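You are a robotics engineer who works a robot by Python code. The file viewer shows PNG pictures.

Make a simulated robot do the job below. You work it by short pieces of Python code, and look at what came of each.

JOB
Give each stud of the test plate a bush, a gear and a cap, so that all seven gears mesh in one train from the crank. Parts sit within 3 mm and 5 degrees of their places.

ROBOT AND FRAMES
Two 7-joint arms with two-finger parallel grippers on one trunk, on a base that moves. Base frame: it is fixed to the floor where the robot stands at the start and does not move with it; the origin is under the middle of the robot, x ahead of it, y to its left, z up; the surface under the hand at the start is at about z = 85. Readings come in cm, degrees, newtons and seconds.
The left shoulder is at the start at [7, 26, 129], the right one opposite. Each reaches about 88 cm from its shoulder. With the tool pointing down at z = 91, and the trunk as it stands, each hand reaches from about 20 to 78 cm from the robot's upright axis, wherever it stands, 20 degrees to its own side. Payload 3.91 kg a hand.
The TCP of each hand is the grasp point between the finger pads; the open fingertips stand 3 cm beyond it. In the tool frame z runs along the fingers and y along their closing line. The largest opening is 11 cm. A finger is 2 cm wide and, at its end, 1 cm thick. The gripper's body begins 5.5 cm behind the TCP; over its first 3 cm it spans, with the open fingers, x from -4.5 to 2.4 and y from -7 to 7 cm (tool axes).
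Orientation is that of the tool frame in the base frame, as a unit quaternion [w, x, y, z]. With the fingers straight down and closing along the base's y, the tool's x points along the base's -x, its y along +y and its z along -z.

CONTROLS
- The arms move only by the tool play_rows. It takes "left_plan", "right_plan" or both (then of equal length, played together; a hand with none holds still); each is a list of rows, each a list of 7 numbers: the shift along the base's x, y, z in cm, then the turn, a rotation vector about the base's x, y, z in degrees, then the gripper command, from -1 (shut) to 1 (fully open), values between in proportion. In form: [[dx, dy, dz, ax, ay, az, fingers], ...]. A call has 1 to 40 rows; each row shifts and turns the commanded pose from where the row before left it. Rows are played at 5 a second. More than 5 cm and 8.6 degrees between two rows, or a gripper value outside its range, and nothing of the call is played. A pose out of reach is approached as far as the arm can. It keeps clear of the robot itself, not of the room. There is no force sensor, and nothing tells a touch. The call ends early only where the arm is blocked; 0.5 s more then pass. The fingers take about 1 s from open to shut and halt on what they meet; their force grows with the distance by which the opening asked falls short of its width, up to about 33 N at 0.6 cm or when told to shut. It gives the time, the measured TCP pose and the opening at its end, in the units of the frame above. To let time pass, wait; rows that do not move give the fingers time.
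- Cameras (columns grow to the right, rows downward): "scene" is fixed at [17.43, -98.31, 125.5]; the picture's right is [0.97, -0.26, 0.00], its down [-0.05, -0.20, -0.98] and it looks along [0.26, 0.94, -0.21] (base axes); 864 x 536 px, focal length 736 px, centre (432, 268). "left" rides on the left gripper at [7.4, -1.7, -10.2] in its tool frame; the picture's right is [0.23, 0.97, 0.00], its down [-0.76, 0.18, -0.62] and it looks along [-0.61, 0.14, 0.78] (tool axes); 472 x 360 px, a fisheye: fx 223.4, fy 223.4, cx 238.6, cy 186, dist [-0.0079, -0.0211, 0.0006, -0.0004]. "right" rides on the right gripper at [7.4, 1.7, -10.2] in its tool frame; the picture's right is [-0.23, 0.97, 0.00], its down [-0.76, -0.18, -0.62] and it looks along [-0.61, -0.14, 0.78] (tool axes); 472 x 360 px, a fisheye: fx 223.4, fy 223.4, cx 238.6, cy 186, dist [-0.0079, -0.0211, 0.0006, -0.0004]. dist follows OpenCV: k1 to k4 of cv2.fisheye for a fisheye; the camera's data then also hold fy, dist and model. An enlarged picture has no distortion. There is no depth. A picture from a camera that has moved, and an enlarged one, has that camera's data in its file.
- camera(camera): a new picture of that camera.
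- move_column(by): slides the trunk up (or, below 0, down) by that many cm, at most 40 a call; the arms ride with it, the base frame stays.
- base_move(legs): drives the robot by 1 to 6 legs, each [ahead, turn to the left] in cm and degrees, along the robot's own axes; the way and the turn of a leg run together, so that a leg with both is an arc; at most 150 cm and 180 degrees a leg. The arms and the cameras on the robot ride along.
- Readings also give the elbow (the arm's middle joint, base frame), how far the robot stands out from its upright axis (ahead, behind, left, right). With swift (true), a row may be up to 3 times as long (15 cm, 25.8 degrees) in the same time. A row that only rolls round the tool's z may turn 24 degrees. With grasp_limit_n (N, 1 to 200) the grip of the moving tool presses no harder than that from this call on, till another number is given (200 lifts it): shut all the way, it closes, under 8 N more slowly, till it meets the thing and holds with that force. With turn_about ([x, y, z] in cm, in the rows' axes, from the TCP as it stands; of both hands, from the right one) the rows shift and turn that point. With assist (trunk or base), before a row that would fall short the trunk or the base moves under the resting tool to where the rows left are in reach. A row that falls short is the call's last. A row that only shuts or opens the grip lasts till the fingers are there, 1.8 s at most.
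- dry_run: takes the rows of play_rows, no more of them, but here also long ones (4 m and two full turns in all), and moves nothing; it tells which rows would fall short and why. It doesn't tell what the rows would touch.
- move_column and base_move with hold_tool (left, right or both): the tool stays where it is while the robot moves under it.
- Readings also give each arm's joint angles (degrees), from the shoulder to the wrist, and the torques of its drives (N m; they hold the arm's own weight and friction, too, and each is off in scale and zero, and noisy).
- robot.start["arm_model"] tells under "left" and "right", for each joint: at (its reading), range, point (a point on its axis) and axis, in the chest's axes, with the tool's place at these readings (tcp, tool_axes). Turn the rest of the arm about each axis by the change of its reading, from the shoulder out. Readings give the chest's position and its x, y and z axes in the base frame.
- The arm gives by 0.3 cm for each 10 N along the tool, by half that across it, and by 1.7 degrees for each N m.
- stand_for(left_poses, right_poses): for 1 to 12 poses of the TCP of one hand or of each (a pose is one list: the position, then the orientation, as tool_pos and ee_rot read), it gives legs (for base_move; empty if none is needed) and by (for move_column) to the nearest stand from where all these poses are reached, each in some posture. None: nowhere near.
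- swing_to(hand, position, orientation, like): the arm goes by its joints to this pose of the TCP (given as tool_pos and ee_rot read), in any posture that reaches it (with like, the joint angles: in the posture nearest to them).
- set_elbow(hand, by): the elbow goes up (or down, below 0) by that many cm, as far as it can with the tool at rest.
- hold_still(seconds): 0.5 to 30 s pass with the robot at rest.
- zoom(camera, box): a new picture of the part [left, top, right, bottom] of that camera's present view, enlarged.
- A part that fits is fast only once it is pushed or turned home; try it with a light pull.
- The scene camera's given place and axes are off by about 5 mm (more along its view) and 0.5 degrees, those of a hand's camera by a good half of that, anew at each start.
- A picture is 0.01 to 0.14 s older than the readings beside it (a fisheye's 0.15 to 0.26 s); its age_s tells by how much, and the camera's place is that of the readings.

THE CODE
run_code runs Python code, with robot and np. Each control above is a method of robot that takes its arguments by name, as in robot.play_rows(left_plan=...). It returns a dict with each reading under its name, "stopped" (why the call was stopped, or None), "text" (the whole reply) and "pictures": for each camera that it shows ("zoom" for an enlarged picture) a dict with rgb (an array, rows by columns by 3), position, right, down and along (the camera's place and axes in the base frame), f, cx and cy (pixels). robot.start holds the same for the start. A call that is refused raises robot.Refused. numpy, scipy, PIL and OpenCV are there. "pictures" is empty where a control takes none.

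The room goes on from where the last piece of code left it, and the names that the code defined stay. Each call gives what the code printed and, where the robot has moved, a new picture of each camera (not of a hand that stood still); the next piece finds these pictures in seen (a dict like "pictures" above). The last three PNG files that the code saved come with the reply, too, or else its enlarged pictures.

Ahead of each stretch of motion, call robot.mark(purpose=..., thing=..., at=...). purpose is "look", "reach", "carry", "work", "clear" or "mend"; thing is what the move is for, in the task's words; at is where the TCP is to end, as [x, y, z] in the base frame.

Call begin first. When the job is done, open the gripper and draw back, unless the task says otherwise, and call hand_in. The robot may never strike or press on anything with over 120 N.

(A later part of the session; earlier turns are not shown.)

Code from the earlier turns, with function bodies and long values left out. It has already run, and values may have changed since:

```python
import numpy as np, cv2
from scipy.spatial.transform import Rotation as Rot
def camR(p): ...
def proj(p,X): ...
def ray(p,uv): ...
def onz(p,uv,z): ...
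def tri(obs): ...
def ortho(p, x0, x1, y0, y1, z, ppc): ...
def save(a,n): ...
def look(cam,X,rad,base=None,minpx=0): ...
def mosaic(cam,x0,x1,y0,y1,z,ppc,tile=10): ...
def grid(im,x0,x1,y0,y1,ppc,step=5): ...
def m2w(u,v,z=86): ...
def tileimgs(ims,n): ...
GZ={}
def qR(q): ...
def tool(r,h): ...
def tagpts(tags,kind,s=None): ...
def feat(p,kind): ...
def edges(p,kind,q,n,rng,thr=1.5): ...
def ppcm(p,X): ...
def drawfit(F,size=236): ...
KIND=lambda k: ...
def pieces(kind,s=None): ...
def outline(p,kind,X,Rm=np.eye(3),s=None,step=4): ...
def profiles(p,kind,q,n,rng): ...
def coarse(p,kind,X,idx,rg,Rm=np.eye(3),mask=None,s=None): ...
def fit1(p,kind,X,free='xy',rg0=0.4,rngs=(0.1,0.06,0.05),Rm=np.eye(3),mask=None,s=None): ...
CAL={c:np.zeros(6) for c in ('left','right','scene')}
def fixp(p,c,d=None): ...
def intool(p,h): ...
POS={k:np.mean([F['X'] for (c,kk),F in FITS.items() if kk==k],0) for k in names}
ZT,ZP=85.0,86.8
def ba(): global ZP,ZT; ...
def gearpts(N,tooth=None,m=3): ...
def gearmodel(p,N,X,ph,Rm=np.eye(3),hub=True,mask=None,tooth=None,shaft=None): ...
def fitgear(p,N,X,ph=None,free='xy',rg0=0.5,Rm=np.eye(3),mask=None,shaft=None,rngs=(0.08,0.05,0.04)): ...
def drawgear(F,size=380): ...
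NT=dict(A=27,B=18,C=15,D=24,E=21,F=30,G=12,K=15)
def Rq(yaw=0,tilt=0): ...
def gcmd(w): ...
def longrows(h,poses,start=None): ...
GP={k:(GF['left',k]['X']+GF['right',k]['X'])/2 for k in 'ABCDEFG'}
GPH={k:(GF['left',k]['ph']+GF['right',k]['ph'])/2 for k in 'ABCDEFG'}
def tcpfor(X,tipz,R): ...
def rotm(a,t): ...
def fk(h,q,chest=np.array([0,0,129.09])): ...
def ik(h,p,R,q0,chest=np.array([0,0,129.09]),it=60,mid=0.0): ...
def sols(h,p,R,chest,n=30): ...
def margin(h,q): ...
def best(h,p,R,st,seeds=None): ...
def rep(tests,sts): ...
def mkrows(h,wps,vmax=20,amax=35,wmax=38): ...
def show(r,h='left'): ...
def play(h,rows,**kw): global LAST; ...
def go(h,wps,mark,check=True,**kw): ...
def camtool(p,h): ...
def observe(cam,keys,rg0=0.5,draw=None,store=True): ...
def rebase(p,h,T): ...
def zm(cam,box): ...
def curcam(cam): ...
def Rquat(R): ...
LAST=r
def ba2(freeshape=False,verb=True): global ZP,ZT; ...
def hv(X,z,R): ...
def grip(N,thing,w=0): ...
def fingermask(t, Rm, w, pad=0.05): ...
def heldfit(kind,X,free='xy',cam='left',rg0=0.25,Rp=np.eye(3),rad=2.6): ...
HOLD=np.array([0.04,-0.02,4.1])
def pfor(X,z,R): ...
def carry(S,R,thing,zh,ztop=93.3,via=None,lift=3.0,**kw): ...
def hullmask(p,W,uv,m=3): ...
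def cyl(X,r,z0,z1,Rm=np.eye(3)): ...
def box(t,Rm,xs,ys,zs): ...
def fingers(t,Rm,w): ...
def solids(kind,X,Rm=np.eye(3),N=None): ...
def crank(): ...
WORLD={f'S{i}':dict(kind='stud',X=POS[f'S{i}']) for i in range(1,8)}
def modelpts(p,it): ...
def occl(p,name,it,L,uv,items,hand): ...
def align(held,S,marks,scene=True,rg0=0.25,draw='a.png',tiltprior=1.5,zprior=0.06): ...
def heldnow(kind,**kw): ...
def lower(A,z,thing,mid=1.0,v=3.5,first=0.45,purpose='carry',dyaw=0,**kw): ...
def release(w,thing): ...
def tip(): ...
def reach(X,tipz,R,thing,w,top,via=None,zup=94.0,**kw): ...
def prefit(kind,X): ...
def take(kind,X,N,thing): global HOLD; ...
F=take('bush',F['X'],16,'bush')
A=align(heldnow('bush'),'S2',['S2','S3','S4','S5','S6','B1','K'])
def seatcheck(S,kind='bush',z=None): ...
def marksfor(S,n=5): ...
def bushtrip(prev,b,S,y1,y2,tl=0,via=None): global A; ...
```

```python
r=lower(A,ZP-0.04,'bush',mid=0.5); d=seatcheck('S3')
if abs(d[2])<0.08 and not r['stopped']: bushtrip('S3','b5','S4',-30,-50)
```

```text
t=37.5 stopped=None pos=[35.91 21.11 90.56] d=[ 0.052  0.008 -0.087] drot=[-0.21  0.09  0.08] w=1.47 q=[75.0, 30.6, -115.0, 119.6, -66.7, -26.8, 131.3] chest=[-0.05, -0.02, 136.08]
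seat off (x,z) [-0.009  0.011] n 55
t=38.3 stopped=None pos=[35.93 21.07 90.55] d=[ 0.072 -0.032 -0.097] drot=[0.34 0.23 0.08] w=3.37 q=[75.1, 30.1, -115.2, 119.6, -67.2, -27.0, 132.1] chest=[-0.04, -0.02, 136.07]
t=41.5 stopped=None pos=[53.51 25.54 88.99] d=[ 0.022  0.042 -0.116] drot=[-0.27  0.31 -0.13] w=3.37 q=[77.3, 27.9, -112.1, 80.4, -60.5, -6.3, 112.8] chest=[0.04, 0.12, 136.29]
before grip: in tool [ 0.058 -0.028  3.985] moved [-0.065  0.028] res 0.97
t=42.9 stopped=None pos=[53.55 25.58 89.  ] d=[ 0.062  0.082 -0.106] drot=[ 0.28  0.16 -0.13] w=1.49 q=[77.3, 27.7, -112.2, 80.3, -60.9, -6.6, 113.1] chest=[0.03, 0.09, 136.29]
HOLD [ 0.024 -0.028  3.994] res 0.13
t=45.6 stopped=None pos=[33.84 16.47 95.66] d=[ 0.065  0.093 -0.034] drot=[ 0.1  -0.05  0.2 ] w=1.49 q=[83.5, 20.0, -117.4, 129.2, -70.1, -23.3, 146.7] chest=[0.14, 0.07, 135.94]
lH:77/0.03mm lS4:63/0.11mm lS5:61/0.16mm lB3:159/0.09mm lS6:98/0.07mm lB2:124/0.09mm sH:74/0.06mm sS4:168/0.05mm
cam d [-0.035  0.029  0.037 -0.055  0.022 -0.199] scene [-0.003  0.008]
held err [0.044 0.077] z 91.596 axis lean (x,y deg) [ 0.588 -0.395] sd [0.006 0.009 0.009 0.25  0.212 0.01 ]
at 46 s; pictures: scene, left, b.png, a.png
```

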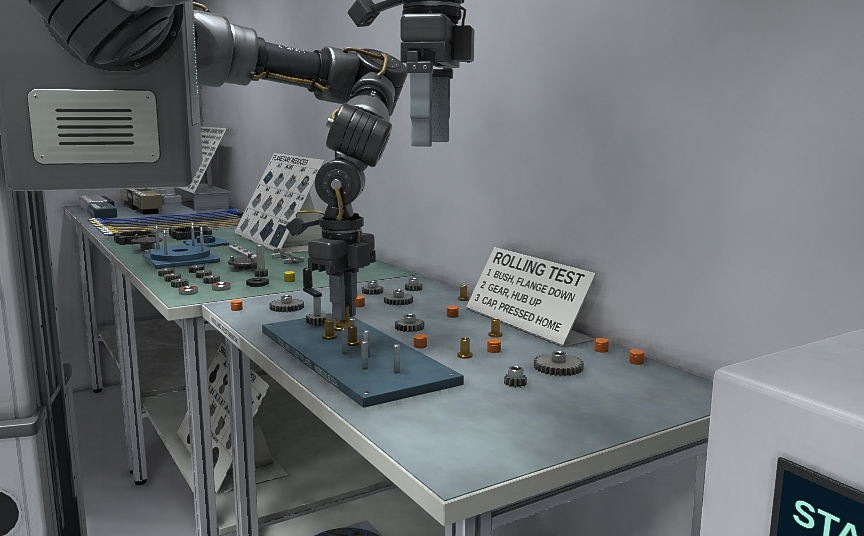

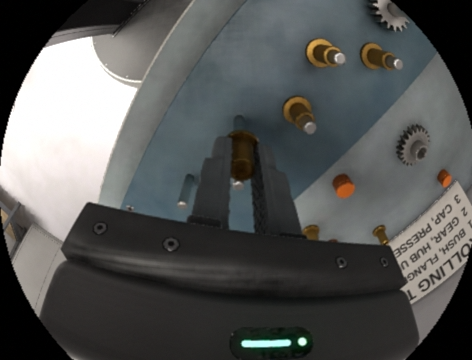

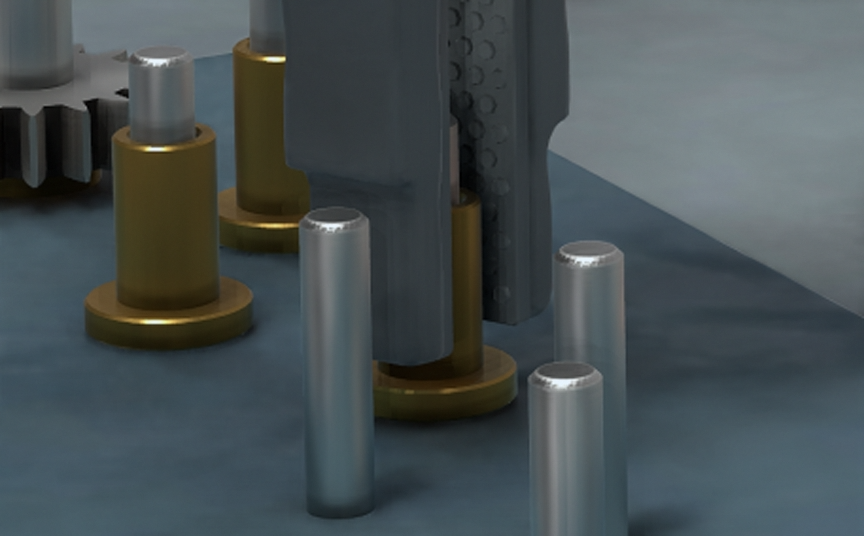

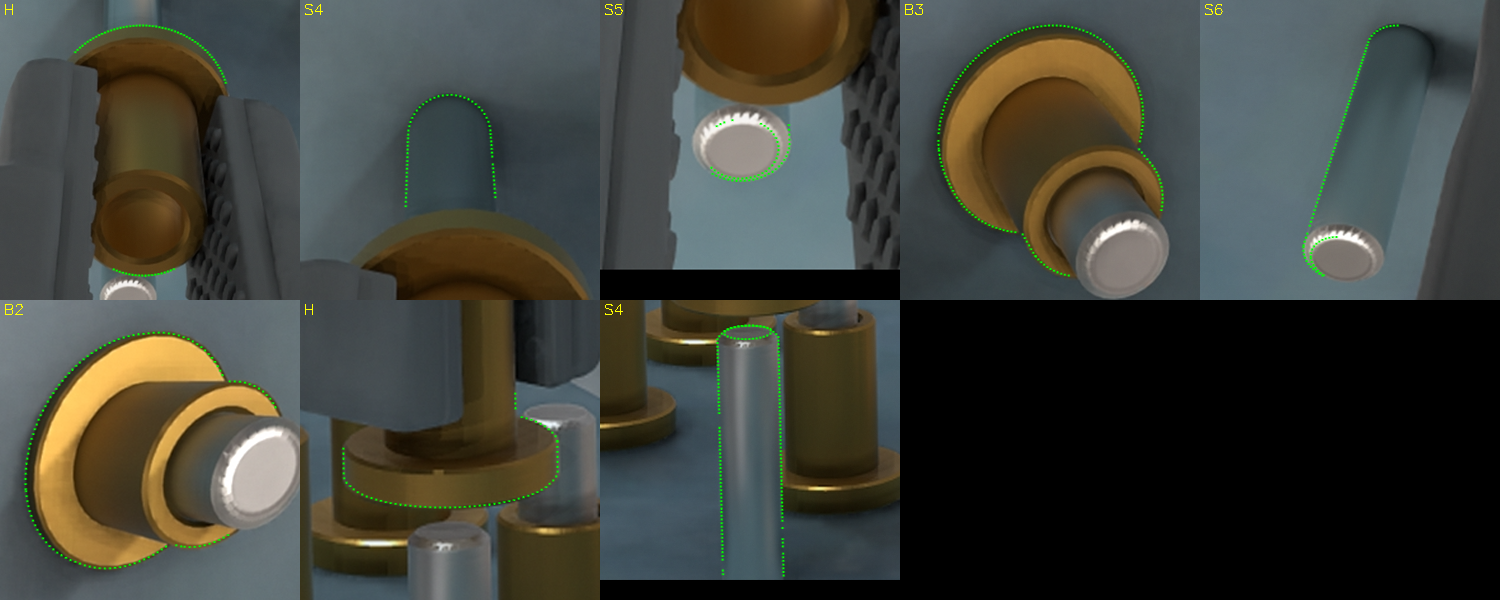

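```python
r=lower(A,ZP-0.04,'bush',mid=0.5); d=seatcheck('S4')
if abs(d[2])<0.08 and not r['stopped']: bushtrip('S4','b7','S5',-15,-52)
```

```text
t=47.7 stopped=None pos=[33.77 16.42 90.75] d=[0.044 0.116 0.105] drot=[ 0.1  -0.05  0.2 ] w=1.49 q=[76.6, 20.4, -118.9, 121.7, -67.0, -28.1, 138.9] chest=[0.14, 0.07, 135.95]
seat off (x,z) [ 0.008 -0.008] n 78
t=48.3 stopped=None pos=[33.8  16.26 90.63] d=[ 0.074 -0.044 -0.015] drot=[ 0.1  -0.05  0.2 ] w=3.42 q=[76.5, 20.4, -118.9, 121.5, -66.9, -28.1, 138.7] chest=[0.15, 0.06, 135.94]
t=52.1 stopped=None pos=[62.84 24.2  89.  ] d=[ 0.029 -0.032 -0.106] drot=[-0.11  0.01  0.05] w=3.42 q=[77.3, 13.3, -116.3, 46.8, -59.9, 9.9, 114.1] chest=[0.02, 0.12, 136.29]
before grip: in tool [ 0.05  -0.086  3.994] moved [-0.043 -0.11 ] res 0.82
t=53.5 stopped=None pos=[62.81 24.23 89.  ] d=[-0.001 -0.002 -0.106] drot=[0.01 0.11 0.05] w=1.5 q=[77.3, 13.3, -116.3, 46.8, -59.9, 9.9, 114.1] chest=[0.01, 0.12, 136.29]
HOLD [-0.037 -0.026  3.994] res 0.27
t=56.6 stopped=None pos=[36.86 13.82 95.6 ] d=[-0.106 -0.036 -0.094] drot=[ 0.1  -0.05  0.15] w=1.5 q=[83.3, 17.4, -114.5, 121.2, -70.2, -19.0, 140.0] chest=[-0.0, 0.01, 136.08]
lH:74/0.03mm lS5:63/0.07mm lB4:133/0.10mm lS6:202/0.05mm lB3:125/0.09mm lB2:167/0.05mm sH:75/0.07mm sS5:119/0.05mm
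cam d [ 0.042  0.06  -0.004 -0.061 -0.079 -0.08 ] scene [0.001 0.005]
held err [-0.026  0.005] z 91.532 axis lean (x,y deg) [ 0.417 -1.023] sd [0.006 0.009 0.01  0.225 0.242 0.01 ]
at 57 s; pictures: scene, left, b.png, a.png
```

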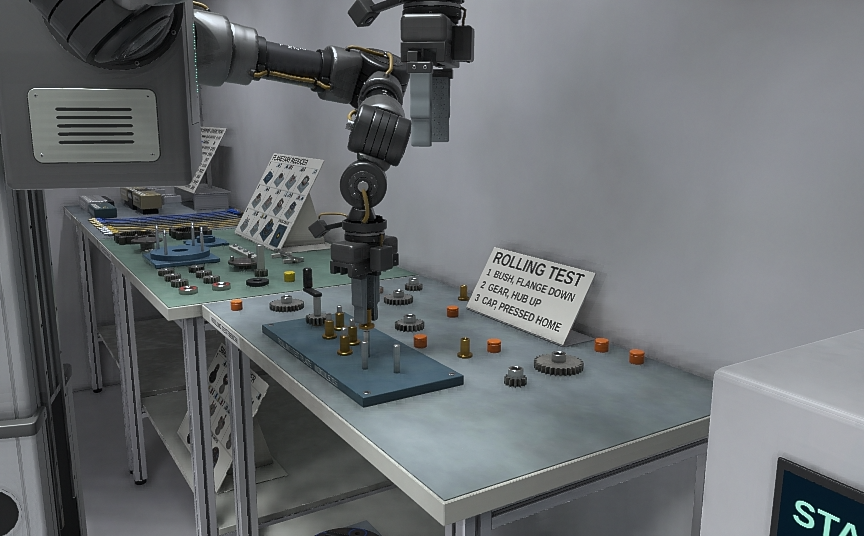

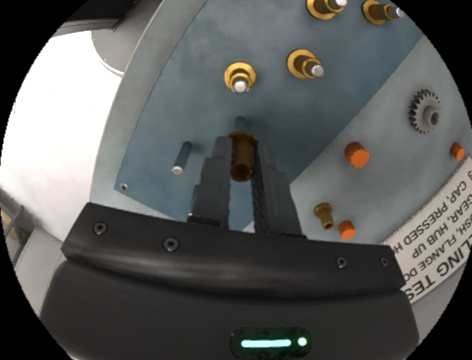

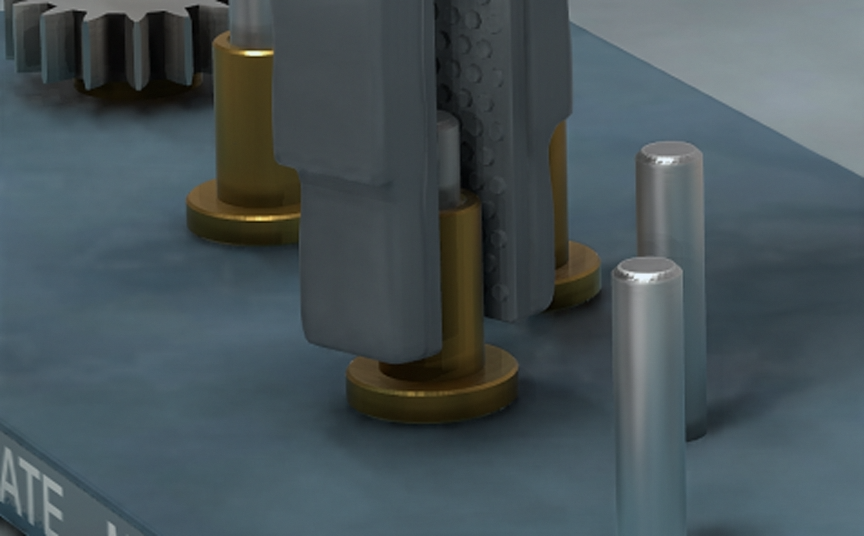

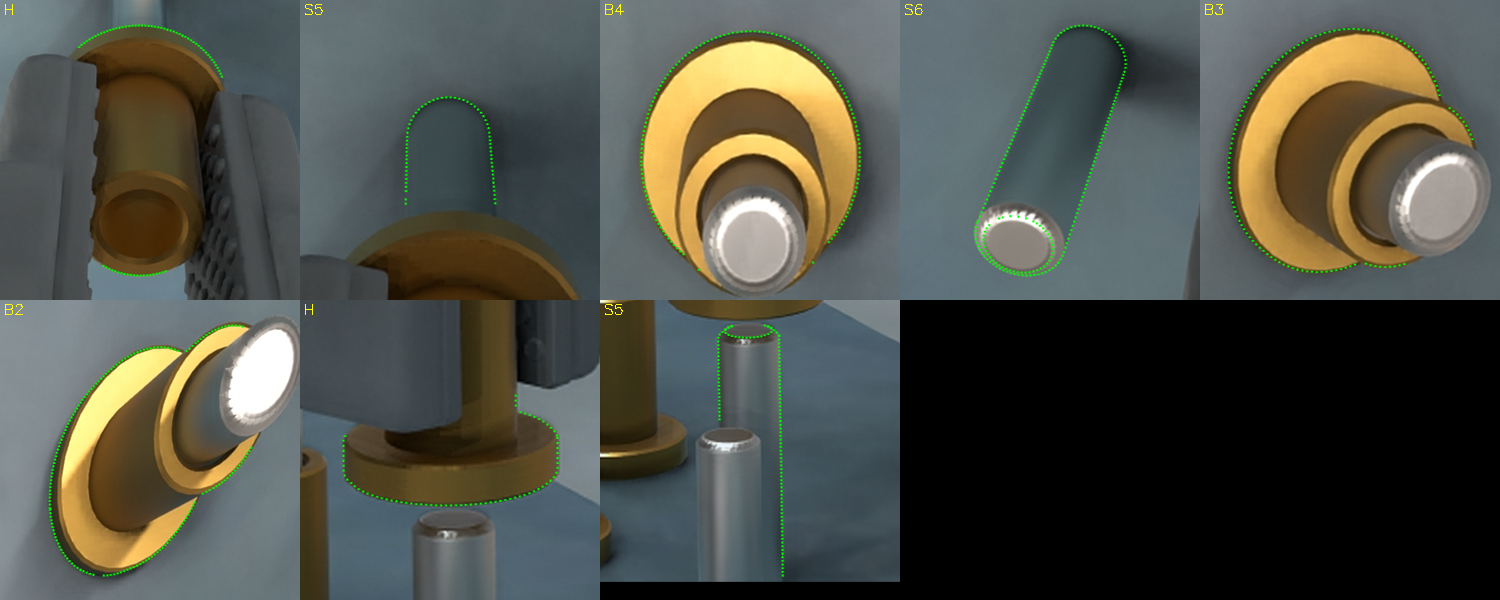

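```python
r=lower(A,ZP-0.04,'bush',mid=0.5); d=seatcheck('S5')
if abs(d[2])<0.08 and not r['stopped']: bushtrip('S5','b6','S6',-45,-60)
```

```text
t=58.8 stopped=None pos=[37.02 13.77 90.61] d=[ 0.032 -0.09  -0.098] drot=[0.15 0.05 0.15] w=1.5 q=[77.4, 17.2, -117.4, 114.1, -65.9, -23.4, 132.9] chest=[0.06, -0.03, 136.24]
seat off (x,z) [0.012 0.059] n 53
t=59.3 stopped=None pos=[37.05 13.76 90.59] d=[ 0.062 -0.1   -0.118] drot=[0.15 0.05 0.15] w=3.39 q=[77.4, 17.2, -117.4, 114.0, -65.9, -23.3, 132.9] chest=[0.08, -0.03, 136.24]
t=62.4 stopped=None pos=[53.75 14.41 89.  ] d=[-0.053 -0.037 -0.106] drot=[-0.09 -0.21 -0.18] w=3.39 q=[79.2, 13.3, -116.0, 76.7, -59.9, -4.0, 109.5] chest=[-0.11, -0.03, 135.78]
before grip: in tool [ 0.049 -0.116  3.994] moved [-0.155 -0.09 ] res 0.34
t=63.7 stopped=None pos=[53.85 14.49 89.  ] d=[ 0.047  0.043 -0.106] drot=[-0.09 -0.21 -0.18] w=1.51 q=[79.3, 13.3, -115.9, 76.5, -60.0, -3.8, 109.4] chest=[-0.1, -0.03, 135.78]
HOLD [-0.004 -0.027  3.994] res 0.23
t=66.3 stopped=None pos=[35.67  8.54 95.7 ] d=[-0.017  0.185  0.006] drot=[0.06 0.1  0.25] w=1.5 q=[82.7, 8.4, -113.5, 118.6, -71.5, -17.7, 138.9] chest=[0.03, -0.07, 136.0]
lH:68/0.01mm lS6:61/0.09mm lS7:38/0.04mm lB5:146/0.09mm lB4:113/0.13mm lB3:114/0.10mm sH:74/0.16mm sS6:170/0.08mm
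cam d [-0.023 -0.104  0.055 -0.005 -0.047 -0.05 ] scene [ 0.004 -0.007]
held err [-0.029  0.062] z 91.665 axis lean (x,y deg) [ 1.382 -1.309] sd [0.007 0.009 0.012 0.322 0.326 0.01 ]
at 66 s; pictures: scene, left, b.png, a.png
```

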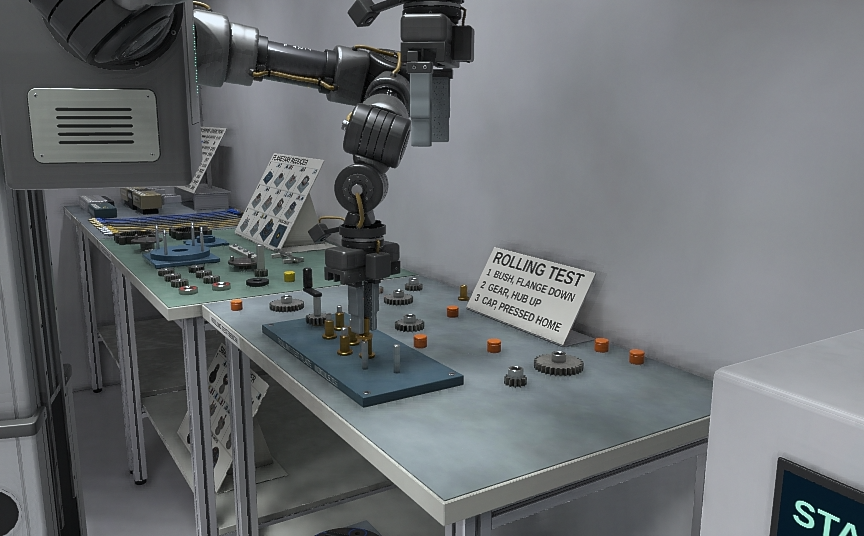

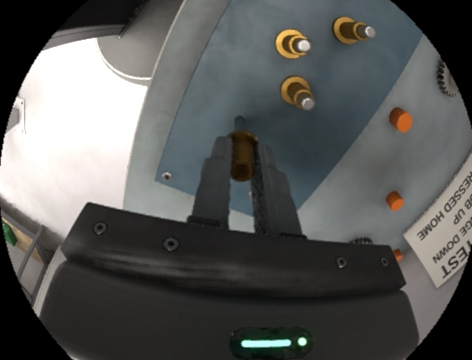

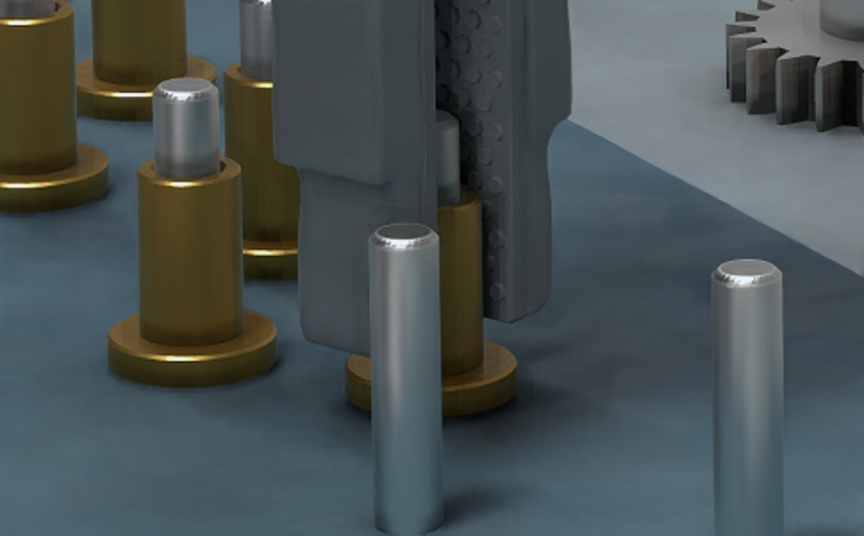

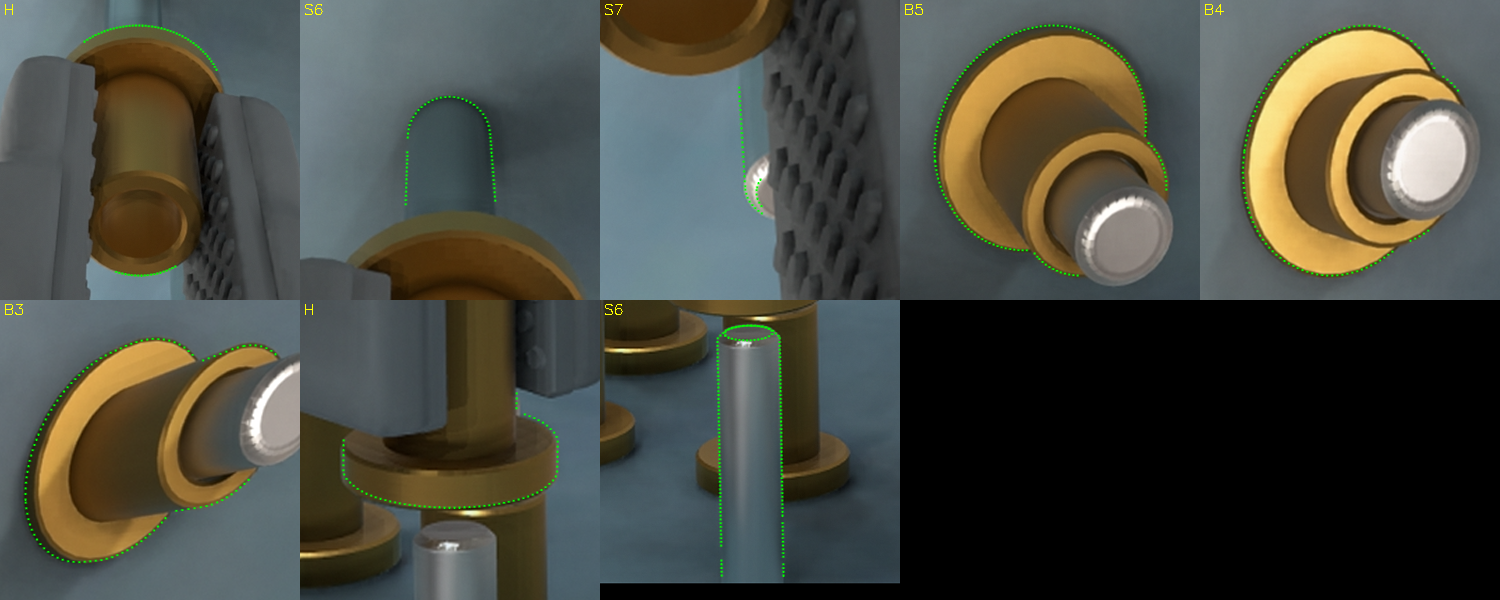

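```python
r=lower(A,ZP-0.06,'bush',mid=0.5); d=seatcheck('S6')
if abs(d[2])<0.08 and not r['stopped']:
    release(3.4,'bush'); WORLD['B6']=dict(kind='bush',X=POS['S6'])
    R=Rq(12,22); out=np.r_[R[:2,2]/np.linalg.norm(R[:2,2]),0]
    r=reach(POS['b4']+0.33*out,ZT+1.35,R,'bush',3.4,ZT+3.3,via=[52,36,94])
    F=prefit('bush',POS['b4']); save(drawfit(F,400),'a.png')
```

```text
t=68.4 stopped=None pos=[35.68  8.38 90.66] d=[-0.024  0.075  0.104] drot=[0.06 0.1  0.25] w=1.51 q=[77.1, 8.0, -117.0, 111.5, -67.4, -22.0, 132.3] chest=[0.02, -0.07, 136.05]
seat off (x,z) [-0.005  0.032] n 74
t=69.2 stopped=None pos=[35.6   8.4  90.53] d=[-0.104  0.095 -0.026] drot=[ 0.06  0.1  -0.1 ] w=3.39 q=[77.0, 8.0, -117.1, 111.4, -67.3, -22.2, 132.0] chest=[0.01, -0.08, 136.03]
t=74.0 stopped=None pos=[64.4  50.81 89.09] d=[-0.005 -0.094 -0.047] drot=[-0.01  0.33 -0.07] w=3.39 q=[73.2, 43.4, -110.3, 54.6, -37.5, -2.9, 118.3] chest=[0.01, 0.04, 135.82]
before grip: in tool [ 0.88  -0.048  4.045] moved [-0.111 -0.162] res 0.33
at 74 s; pictures: scene, left, b.png, a.png
```

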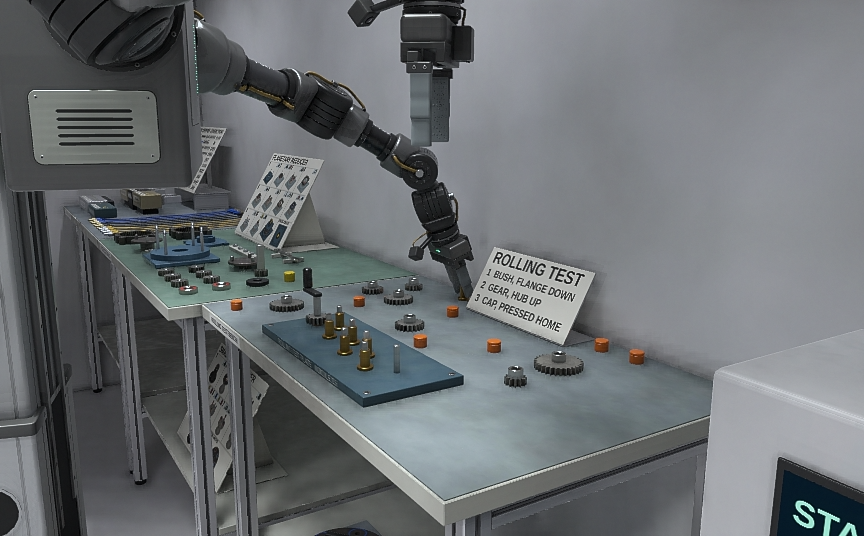

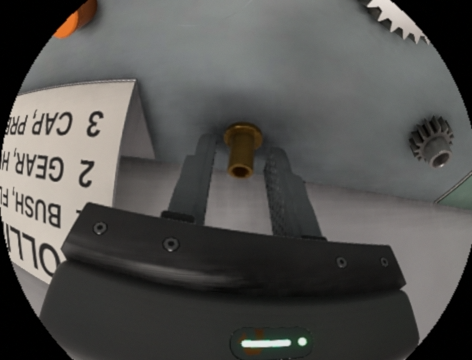

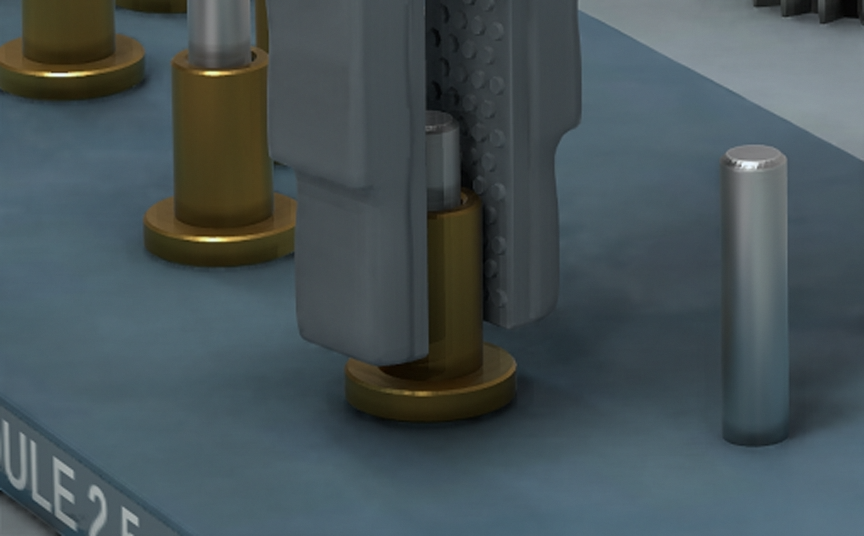

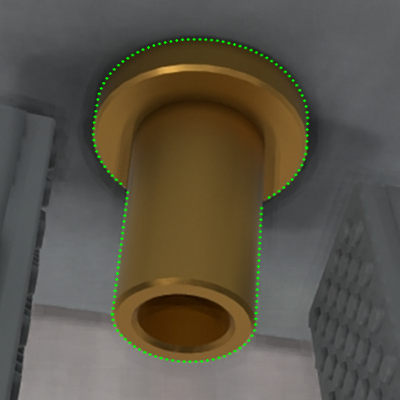

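```python
F=take('bush',F['X'],16,'bush')
assert 1.35<LAST['left_gripper_width']<1.7
r=carry('S7',Rq(-60,22),'bush',91.7,via=[53,35,93.3])
A=align(heldnow('bush'),'S7',marksfor('S7'))
```

```text
t=75.5 stopped=None pos=[64.48 50.91 89.06] d=[ 0.075  0.006 -0.077] drot=[-0.3  -0.18 -0.13] w=1.48 q=[72.9, 43.8, -110.1, 55.2, -36.9, -3.2, 118.2] chest=[-0.01, 0.06, 135.82]
HOLD [ 0.796 -0.014  4.053] res 0.2
t=79.8 stopped=None pos=[39.71  6.25 95.69] d=[ 0.041  0.125 -0.066] drot=[ 0.21  0.04 -0.01] w=1.48 q=[78.6, 20.2, -112.0, 120.8, -52.3, -34.9, 119.4] chest=[-0.11, -0.02, 135.92]
lH:100/0.03mm lS7:123/0.03mm lB6:156/0.06mm lB5:142/0.06mm sH:89/0.03mm sS7:165/0.04mm
cam d [-0.003 -0.106 -0.077 -0.105  0.054  0.029] scene [-0.006  0.005]
held err [0.013 0.03 ] z 91.587 axis lean (x,y deg) [-0.074 -0.147] sd [0.006 0.01  0.008 0.273 0.263 0.01 ]
at 80 s; pictures: scene, left, a.png
```

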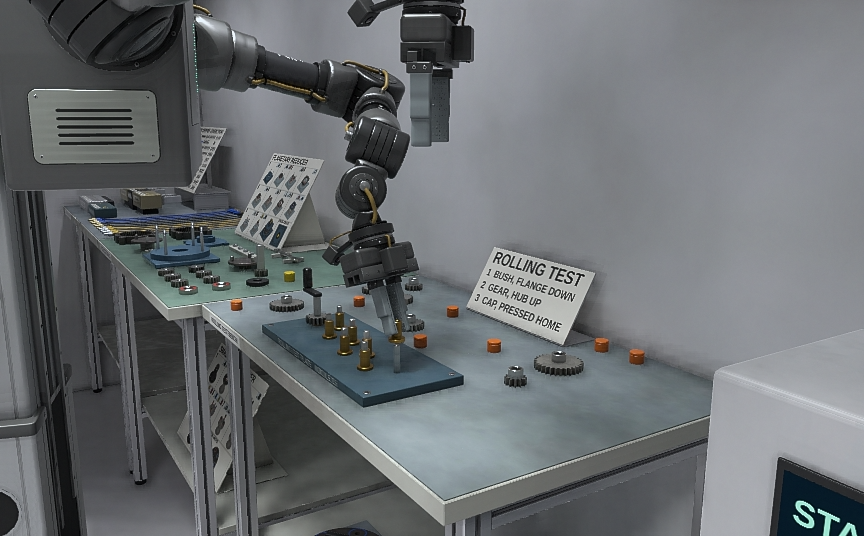

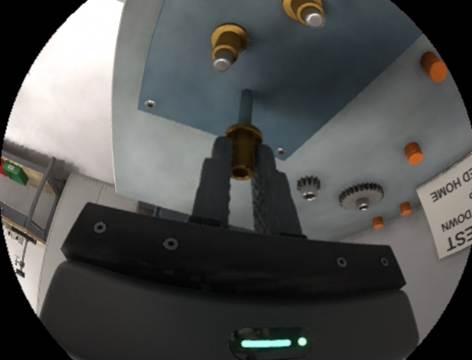

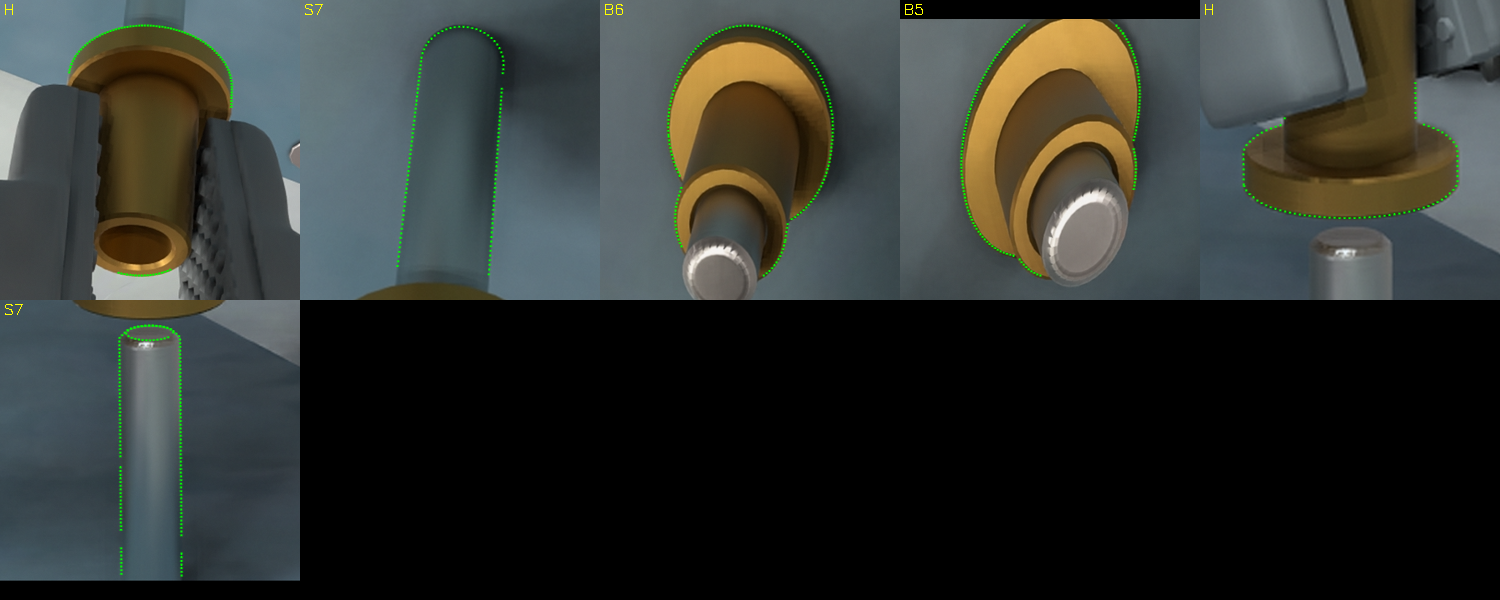

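```python
r=lower(A,ZP-0.05,'bush',mid=0.5); d=seatcheck('S7')
for k in 'ABCDEFG':
    Fs=[fitgear(fixp(rebase(GZ[c,k],c,tool(robot.start,c)),CAL[c]),NT[k],[*(GP[k][:2]+[0.06,-0.15]),ZT],ph=GPH[k],rg0=0.2) for c in ('left','right')]
    print(k,[f['X'][:2] for f in Fs],[round(np.degrees(f['ph']),1) for f in Fs])
    GP[k]=(Fs[0]['X']+Fs[1]['X'])/2; GPH[k]=(Fs[0]['ph']+Fs[1]['ph'])/2
GPLAN=[('A','S1',-10,-35,0),('C','S2',15,-70,8),('F','S3',-35,-70,12),('G','S4',-50,-52,0),('E','S5',-25,-52,0),('D','S6',-10,-60,0),('B','S7',0,-60,0)]
seq=[]
for b,S,y1,y2,tl in GPLAN:
    Ra,Rb=Rq(y1,tl),Rq(y2,tl)
    seq.append([hv(GP[b],92,Ra),hv(GP[b],86.4,Ra),hv(GP[b],92,Ra),hv(POS[S],95,Rb),hv(POS[S],88.4,Rb),hv(POS[S],93.5,Rb)])
for idx in ([0,1],[1,2,3],[4,5,6]):
    d=robot.dry_run(left_plan=longrows('left',sum([seq[i] for i in idx],[]))); print(idx,d['text'])
```

```text
t=82.0 stopped=None pos=[39.63  6.01 90.64] d=[-0.027 -0.086 -0.065] drot=[ 0.31 -0.02  0.01] w=1.48 q=[72.0, 20.7, -114.0, 113.9, -45.0, -37.1, 108.9] chest=[-0.0, 0.05, 136.16]
seat off (x,z) [-0.001 -0.002] n 77
A [array([27.143, 53.686]), array([27.063, 53.556])] [np.float64(12.7), np.float64(12.5)]
B [array([47.073, 62.506]), array([46.98 , 62.306])] [np.float64(2.9), np.float64(2.8)]
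C [array([56.827, 63.044]), array([56.708, 62.823])] [np.float64(14.2), np.float64(14.1)]
D [array([50.921, 52.671]), array([50.812, 52.498])] [np.float64(9.7), np.float64(9.5)]
E [array([48.66 , 32.933]), array([48.547, 32.817])] [np.float64(9.6), np.float64(9.4)]
F [array([66.645,  5.197]), array([66.535,  5.011])] [np.float64(10.8), np.float64(10.7)]
G [array([57.316,  0.278]), array([57.207,  0.117])] [np.float64(7.5), np.float64(7.5)]
[0, 1] every row is in reach
[1, 2, 3] every row is in reach
[4, 5, 6] every row is in reach
at 82 s; pictures: scene, left, b.png
```

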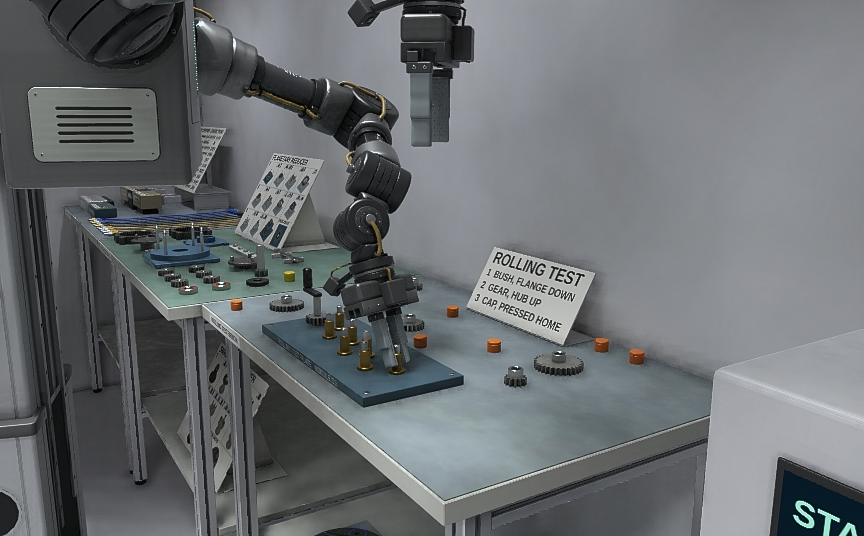

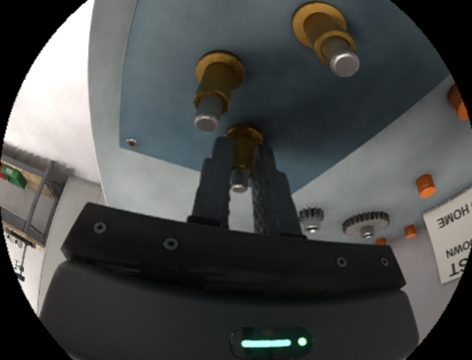

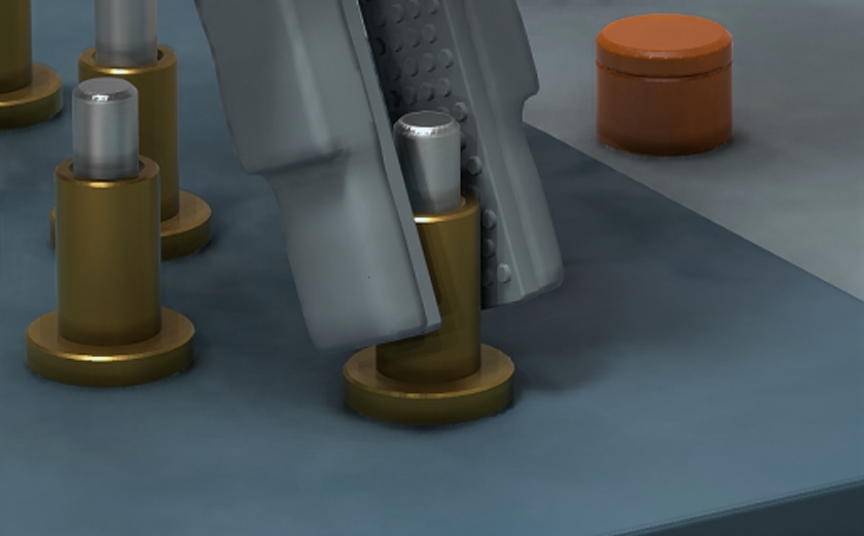

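```python
def gearnow(k,X,ph,rg0=0.3):
    t,Rm=tool(LAST,'left'); P=fixp(curcam('left'),CAL['left']); N=NT[k]
    q=fixp(look('left',X+[0,0,1.2],0.125*N+0.9,base=P),CAL['left']); hand=fingers(t,Rm,LAST['left_gripper_width'])
    def mask(W,uv):
        ok=np.ones(len(uv),bool)
        for B in hand: ok&=hullmask(q,B,uv)
        return ok
    F=fitgear(q,N,X,ph=ph,rg0=rg0,mask=mask); F['tool']=(F['X']-t)@Rm
    print('gear in tool',F['tool'],'moved',(F['X']-X)[:2],'phase',np.degrees(F['ph']).round(2),'was',np.degrees(ph).round(2),'res',np.median(abs(F['res'])).round(2),len(F['res'])); return F
release(3.4,'bush'); WORLD['B7']=dict(kind='bush',X=POS['S7'])
r=reach(GP['A'],ZT+1.42,Rq(-10),'gear',4.0,ZT+2.4,via=[39.5,43,94])
F=gearnow('A',GP['A'],GPH['A']); save(tileimgs([F['p']['rgb'],drawgear(F,472)],2),'a.png')
qs=look('scene',GP['A']+[0,0,2],4); save(qs['rgb'],'b.png')
```

```text
t=82.5 stopped=None pos=[39.63  6.01 90.61] d=[-0.027 -0.086 -0.095] drot=[ 0.31 -0.02  0.01] w=3.39 q=[71.9, 20.7, -114.0, 113.8, -44.9, -37.1, 108.8] chest=[-0.01, 0.05, 136.16]
t=87.4 stopped=None pos=[27.15 53.78 89.32] d=[ 0.047  0.159 -0.106] drot=[0.12 0.1  0.02] w=4.0 q=[76.2, 83.0, -124.3, 110.6, -44.3, -16.8, 101.0] chest=[0.09, 0.12, 135.97]
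gear in tool [-0.021 -0.062  4.314] moved [0.049 0.104] phase 12.72 was 12.63 res 0.52 107
at 87 s; pictures: scene, left, a.png, b.png
```

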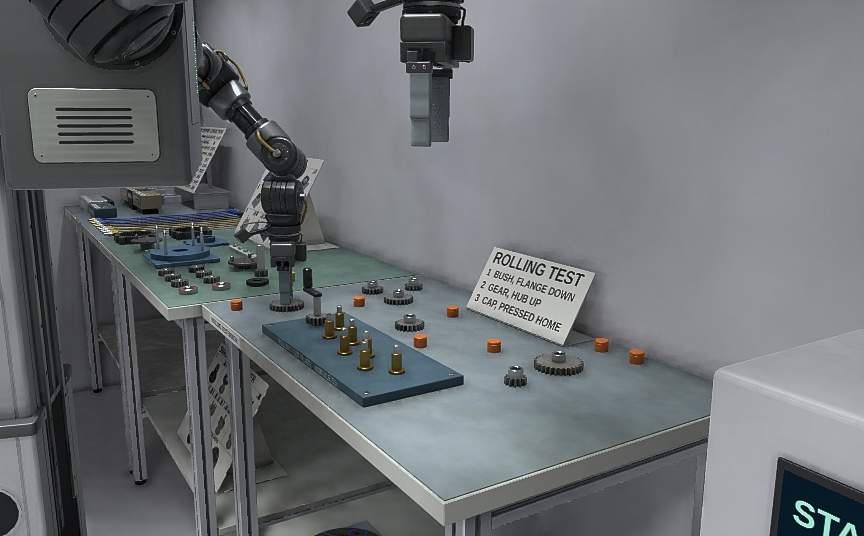

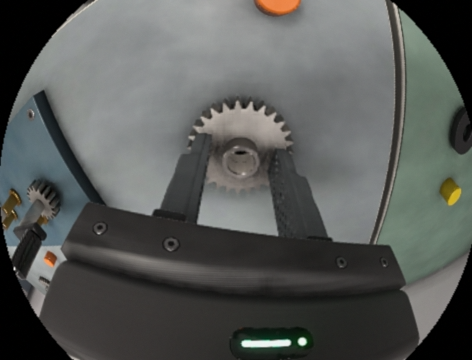

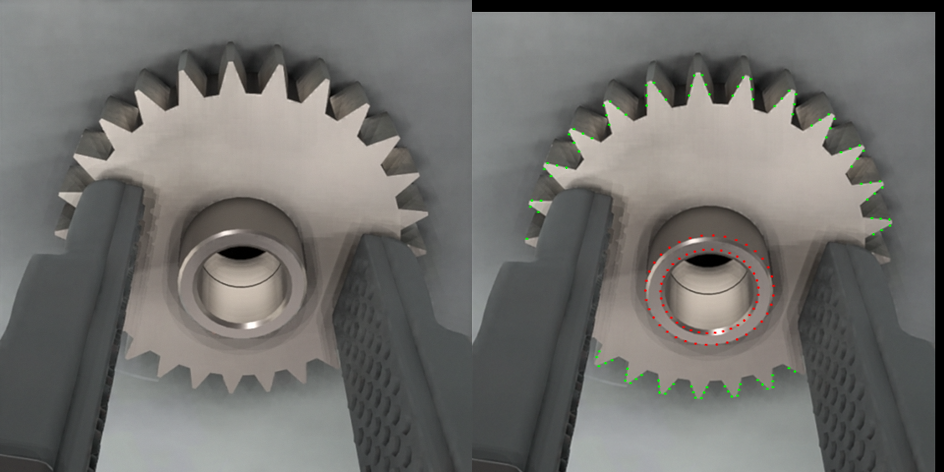

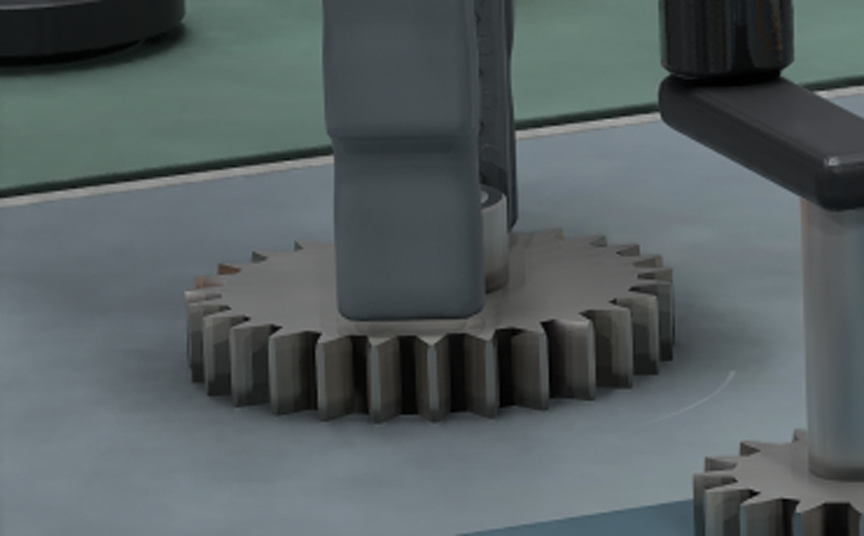

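```python
def yawof(R): return np.degrees(np.arctan2(-R[0,1],R[1,1]))
def gph(k): return np.degrees(np.arctan2(WORLD[k]['R'][1,0],WORLD[k]['R'][0,0]))
def meshphase(nb,S,N,ph1=None):
    o=WORLD[nb]; ph1=gph(nb) if ph1 is None else ph1
    al=np.degrees(np.arctan2(*(POS[S]-o['X'])[[1,0]])); u1=(ph1-al)*o['N']/360
    return al+180+(0.5-u1)*360/N
def wrapp(a,p): return (a+p/2)%p-p/2
def takegear(k,F,N=28):
    global HOLD,HPH
    grip(N,'gear'); F=gearnow(k,F['X'],F['ph'],rg0=0.2); HOLD=F['tool'].copy(); t,Rm=tool(LAST,'left'); HPH=np.degrees(F['ph'])-yawof(Rm); return F
def heldgear(k):
    t,Rm=tool(LAST,'left'); return dict(kind='gear',N=NT[k],X=t+Rm@HOLD,R=Rot.from_euler('z',HPH+yawof(Rm),degrees=True).as_matrix())
def placeyaw(k,nb,S,y0):
    return y0+wrapp(meshphase(nb,S,NT[k])-HPH-y0,360/NT[k])
F=takegear('A',F)
assert 2.15<LAST['left_gripper_width']<2.5
y=placeyaw('A','K','S1',-35); print('yaw',y)
r=carry('S1',Rq(y),'gear',91.6,ztop=94.3,via=[41.5,43,93.5])
A=align(heldgear('A'),'S1',['K','B2','B3','B4','B5'],scene=False,rg0=0.12)
print('mesh error deg',wrapp(A['ph','H']-meshphase('K','S1',27,A['ph','K']),360/27))
qs=look('scene',POS['S1']+[0,0,4],5); save(qs['rgb'],'b.png')
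```

```text
t=89.0 stopped=None pos=[27.12 53.81 89.29] d=[ 0.017  0.189 -0.136] drot=[0.12 0.1  0.02] w=2.3 q=[76.1, 83.1, -124.3, 110.6, -44.3, -16.7, 101.0] chest=[0.09, 0.14, 135.97]
gear in tool [ 0.054 -0.03   4.284] moved [-0.099  0.074] phase 12.79 was 12.72 res 0.43 105
yaw -30.1287070918339
t=92.3 stopped=None pos=[35.03 30.42 95.92] d=[0.006 0.102 0.036] drot=[-0.06 -0.22  0.  ] w=2.3 q=[82.0, 48.4, -114.2, 129.7, -69.0, -23.3, 138.1] chest=[-0.14, 0.07, 135.96]
lH:107/0.03mm lK:60/0.11mm lB2:156/0.08mm lB3:180/0.07mm lB4:173/0.06mm lB5:160/0.11mm
cam d [-0.015  0.059  0.041  0.043 -0.01   0.057] scene [-0.  0.]
held err [0.049 0.164] z 91.582 axis lean (x,y deg) [-0.207  0.041] sd [0.019 0.012 0.033 0.245 0.252 0.087]
 phase K 16.61 xy off [-0.013 -0.031]
 phase H -7.22 xy off [0.026 0.067]
mesh error deg 0.11836321051874155
at 92 s; pictures: scene, left, a.png, b.png
```

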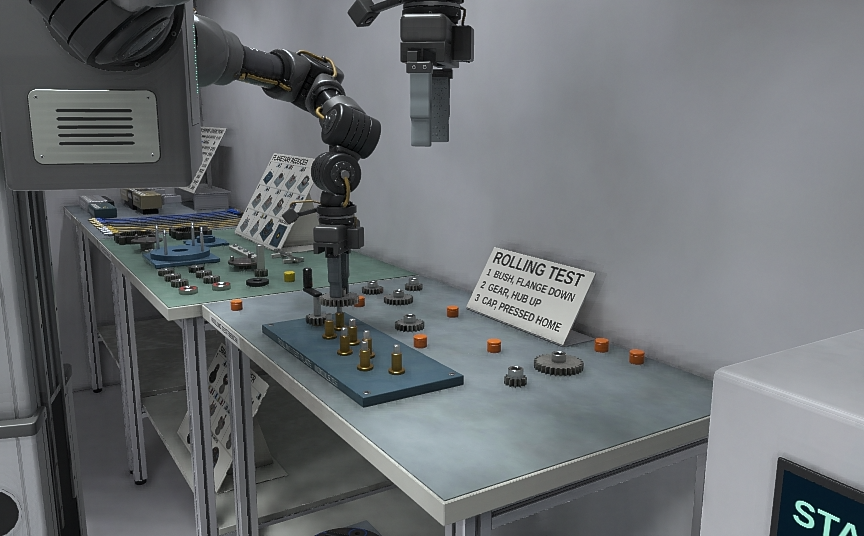

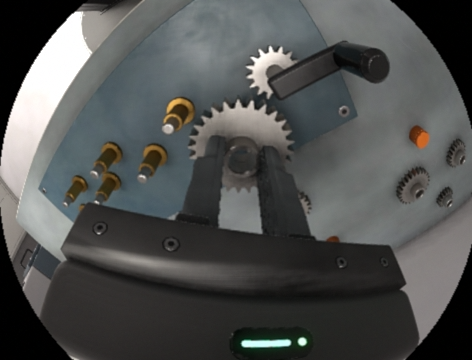

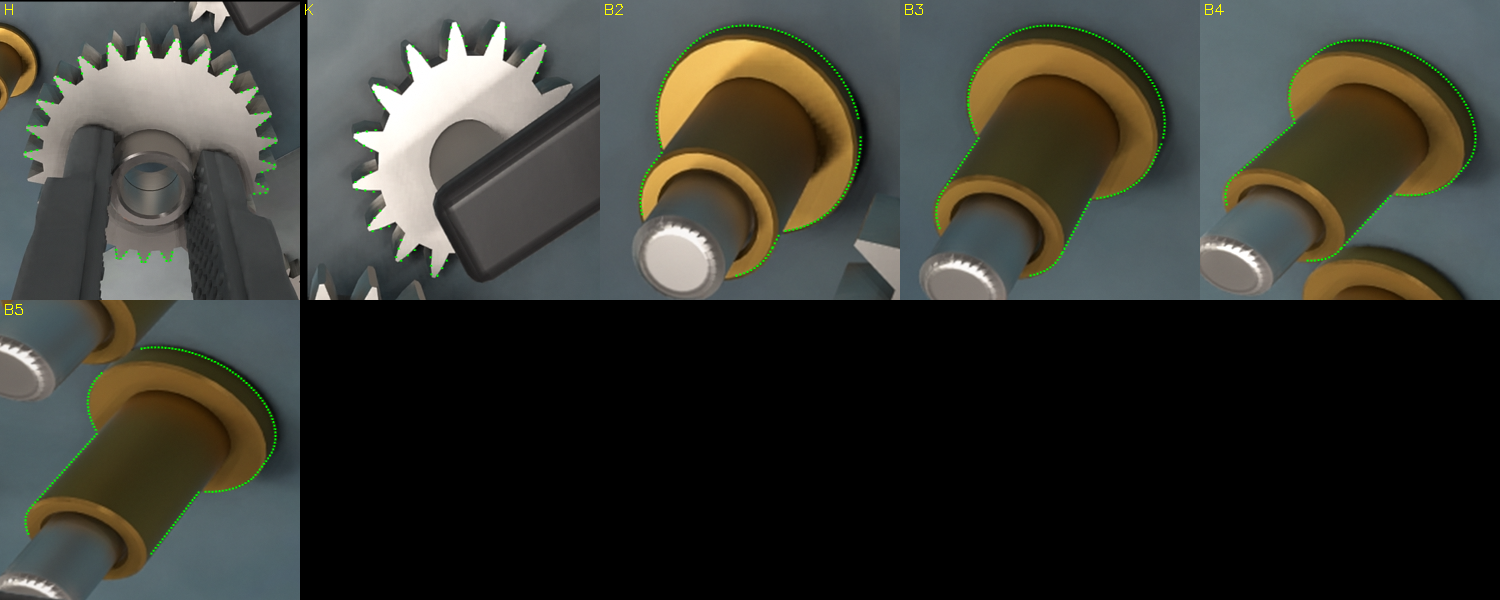

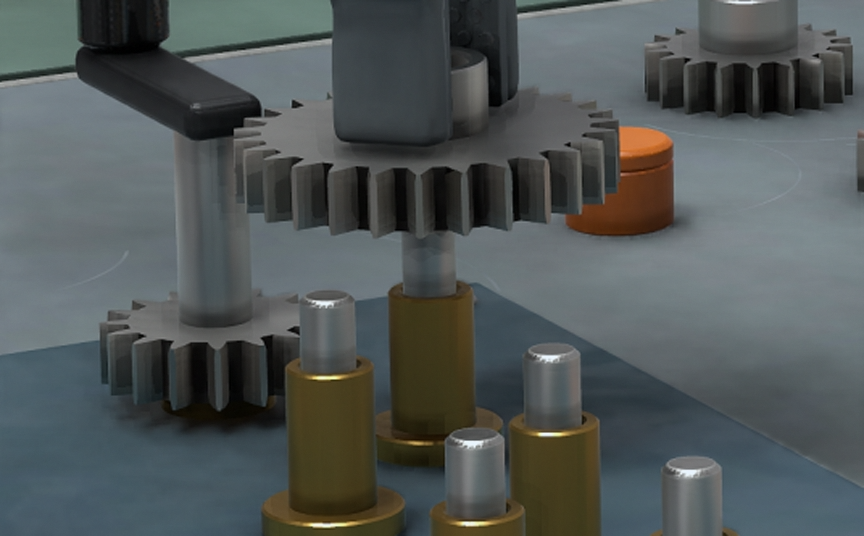

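```python
for i in range(1,8): POS[f'B{i}']=POS[f'S{i}']
A2=align(heldgear('A'),'B1',['K','B2','B3','B4','B5'],scene=True,rg0=0.12)
```

```text
lH:108/0.03mm lK:60/0.15mm lB2:158/0.07mm lB3:179/0.08mm lB4:174/0.06mm lB5:165/0.11mm sH:127/0.03mm sB1:94/0.05mm
cam d [-0.052  0.072 -0.005 -0.032 -0.122  0.078] scene [-0.019  0.011]
held err [0.038 0.157] z 91.559 axis lean (x,y deg) [-0.417  0.249] sd [0.008 0.01  0.01  0.088 0.068 0.068]
 phase K 16.65 xy off [-0.023 -0.041]
 phase H -7.26 xy off [0.016 0.06 ]
at 92 s; pictures: a.png
```

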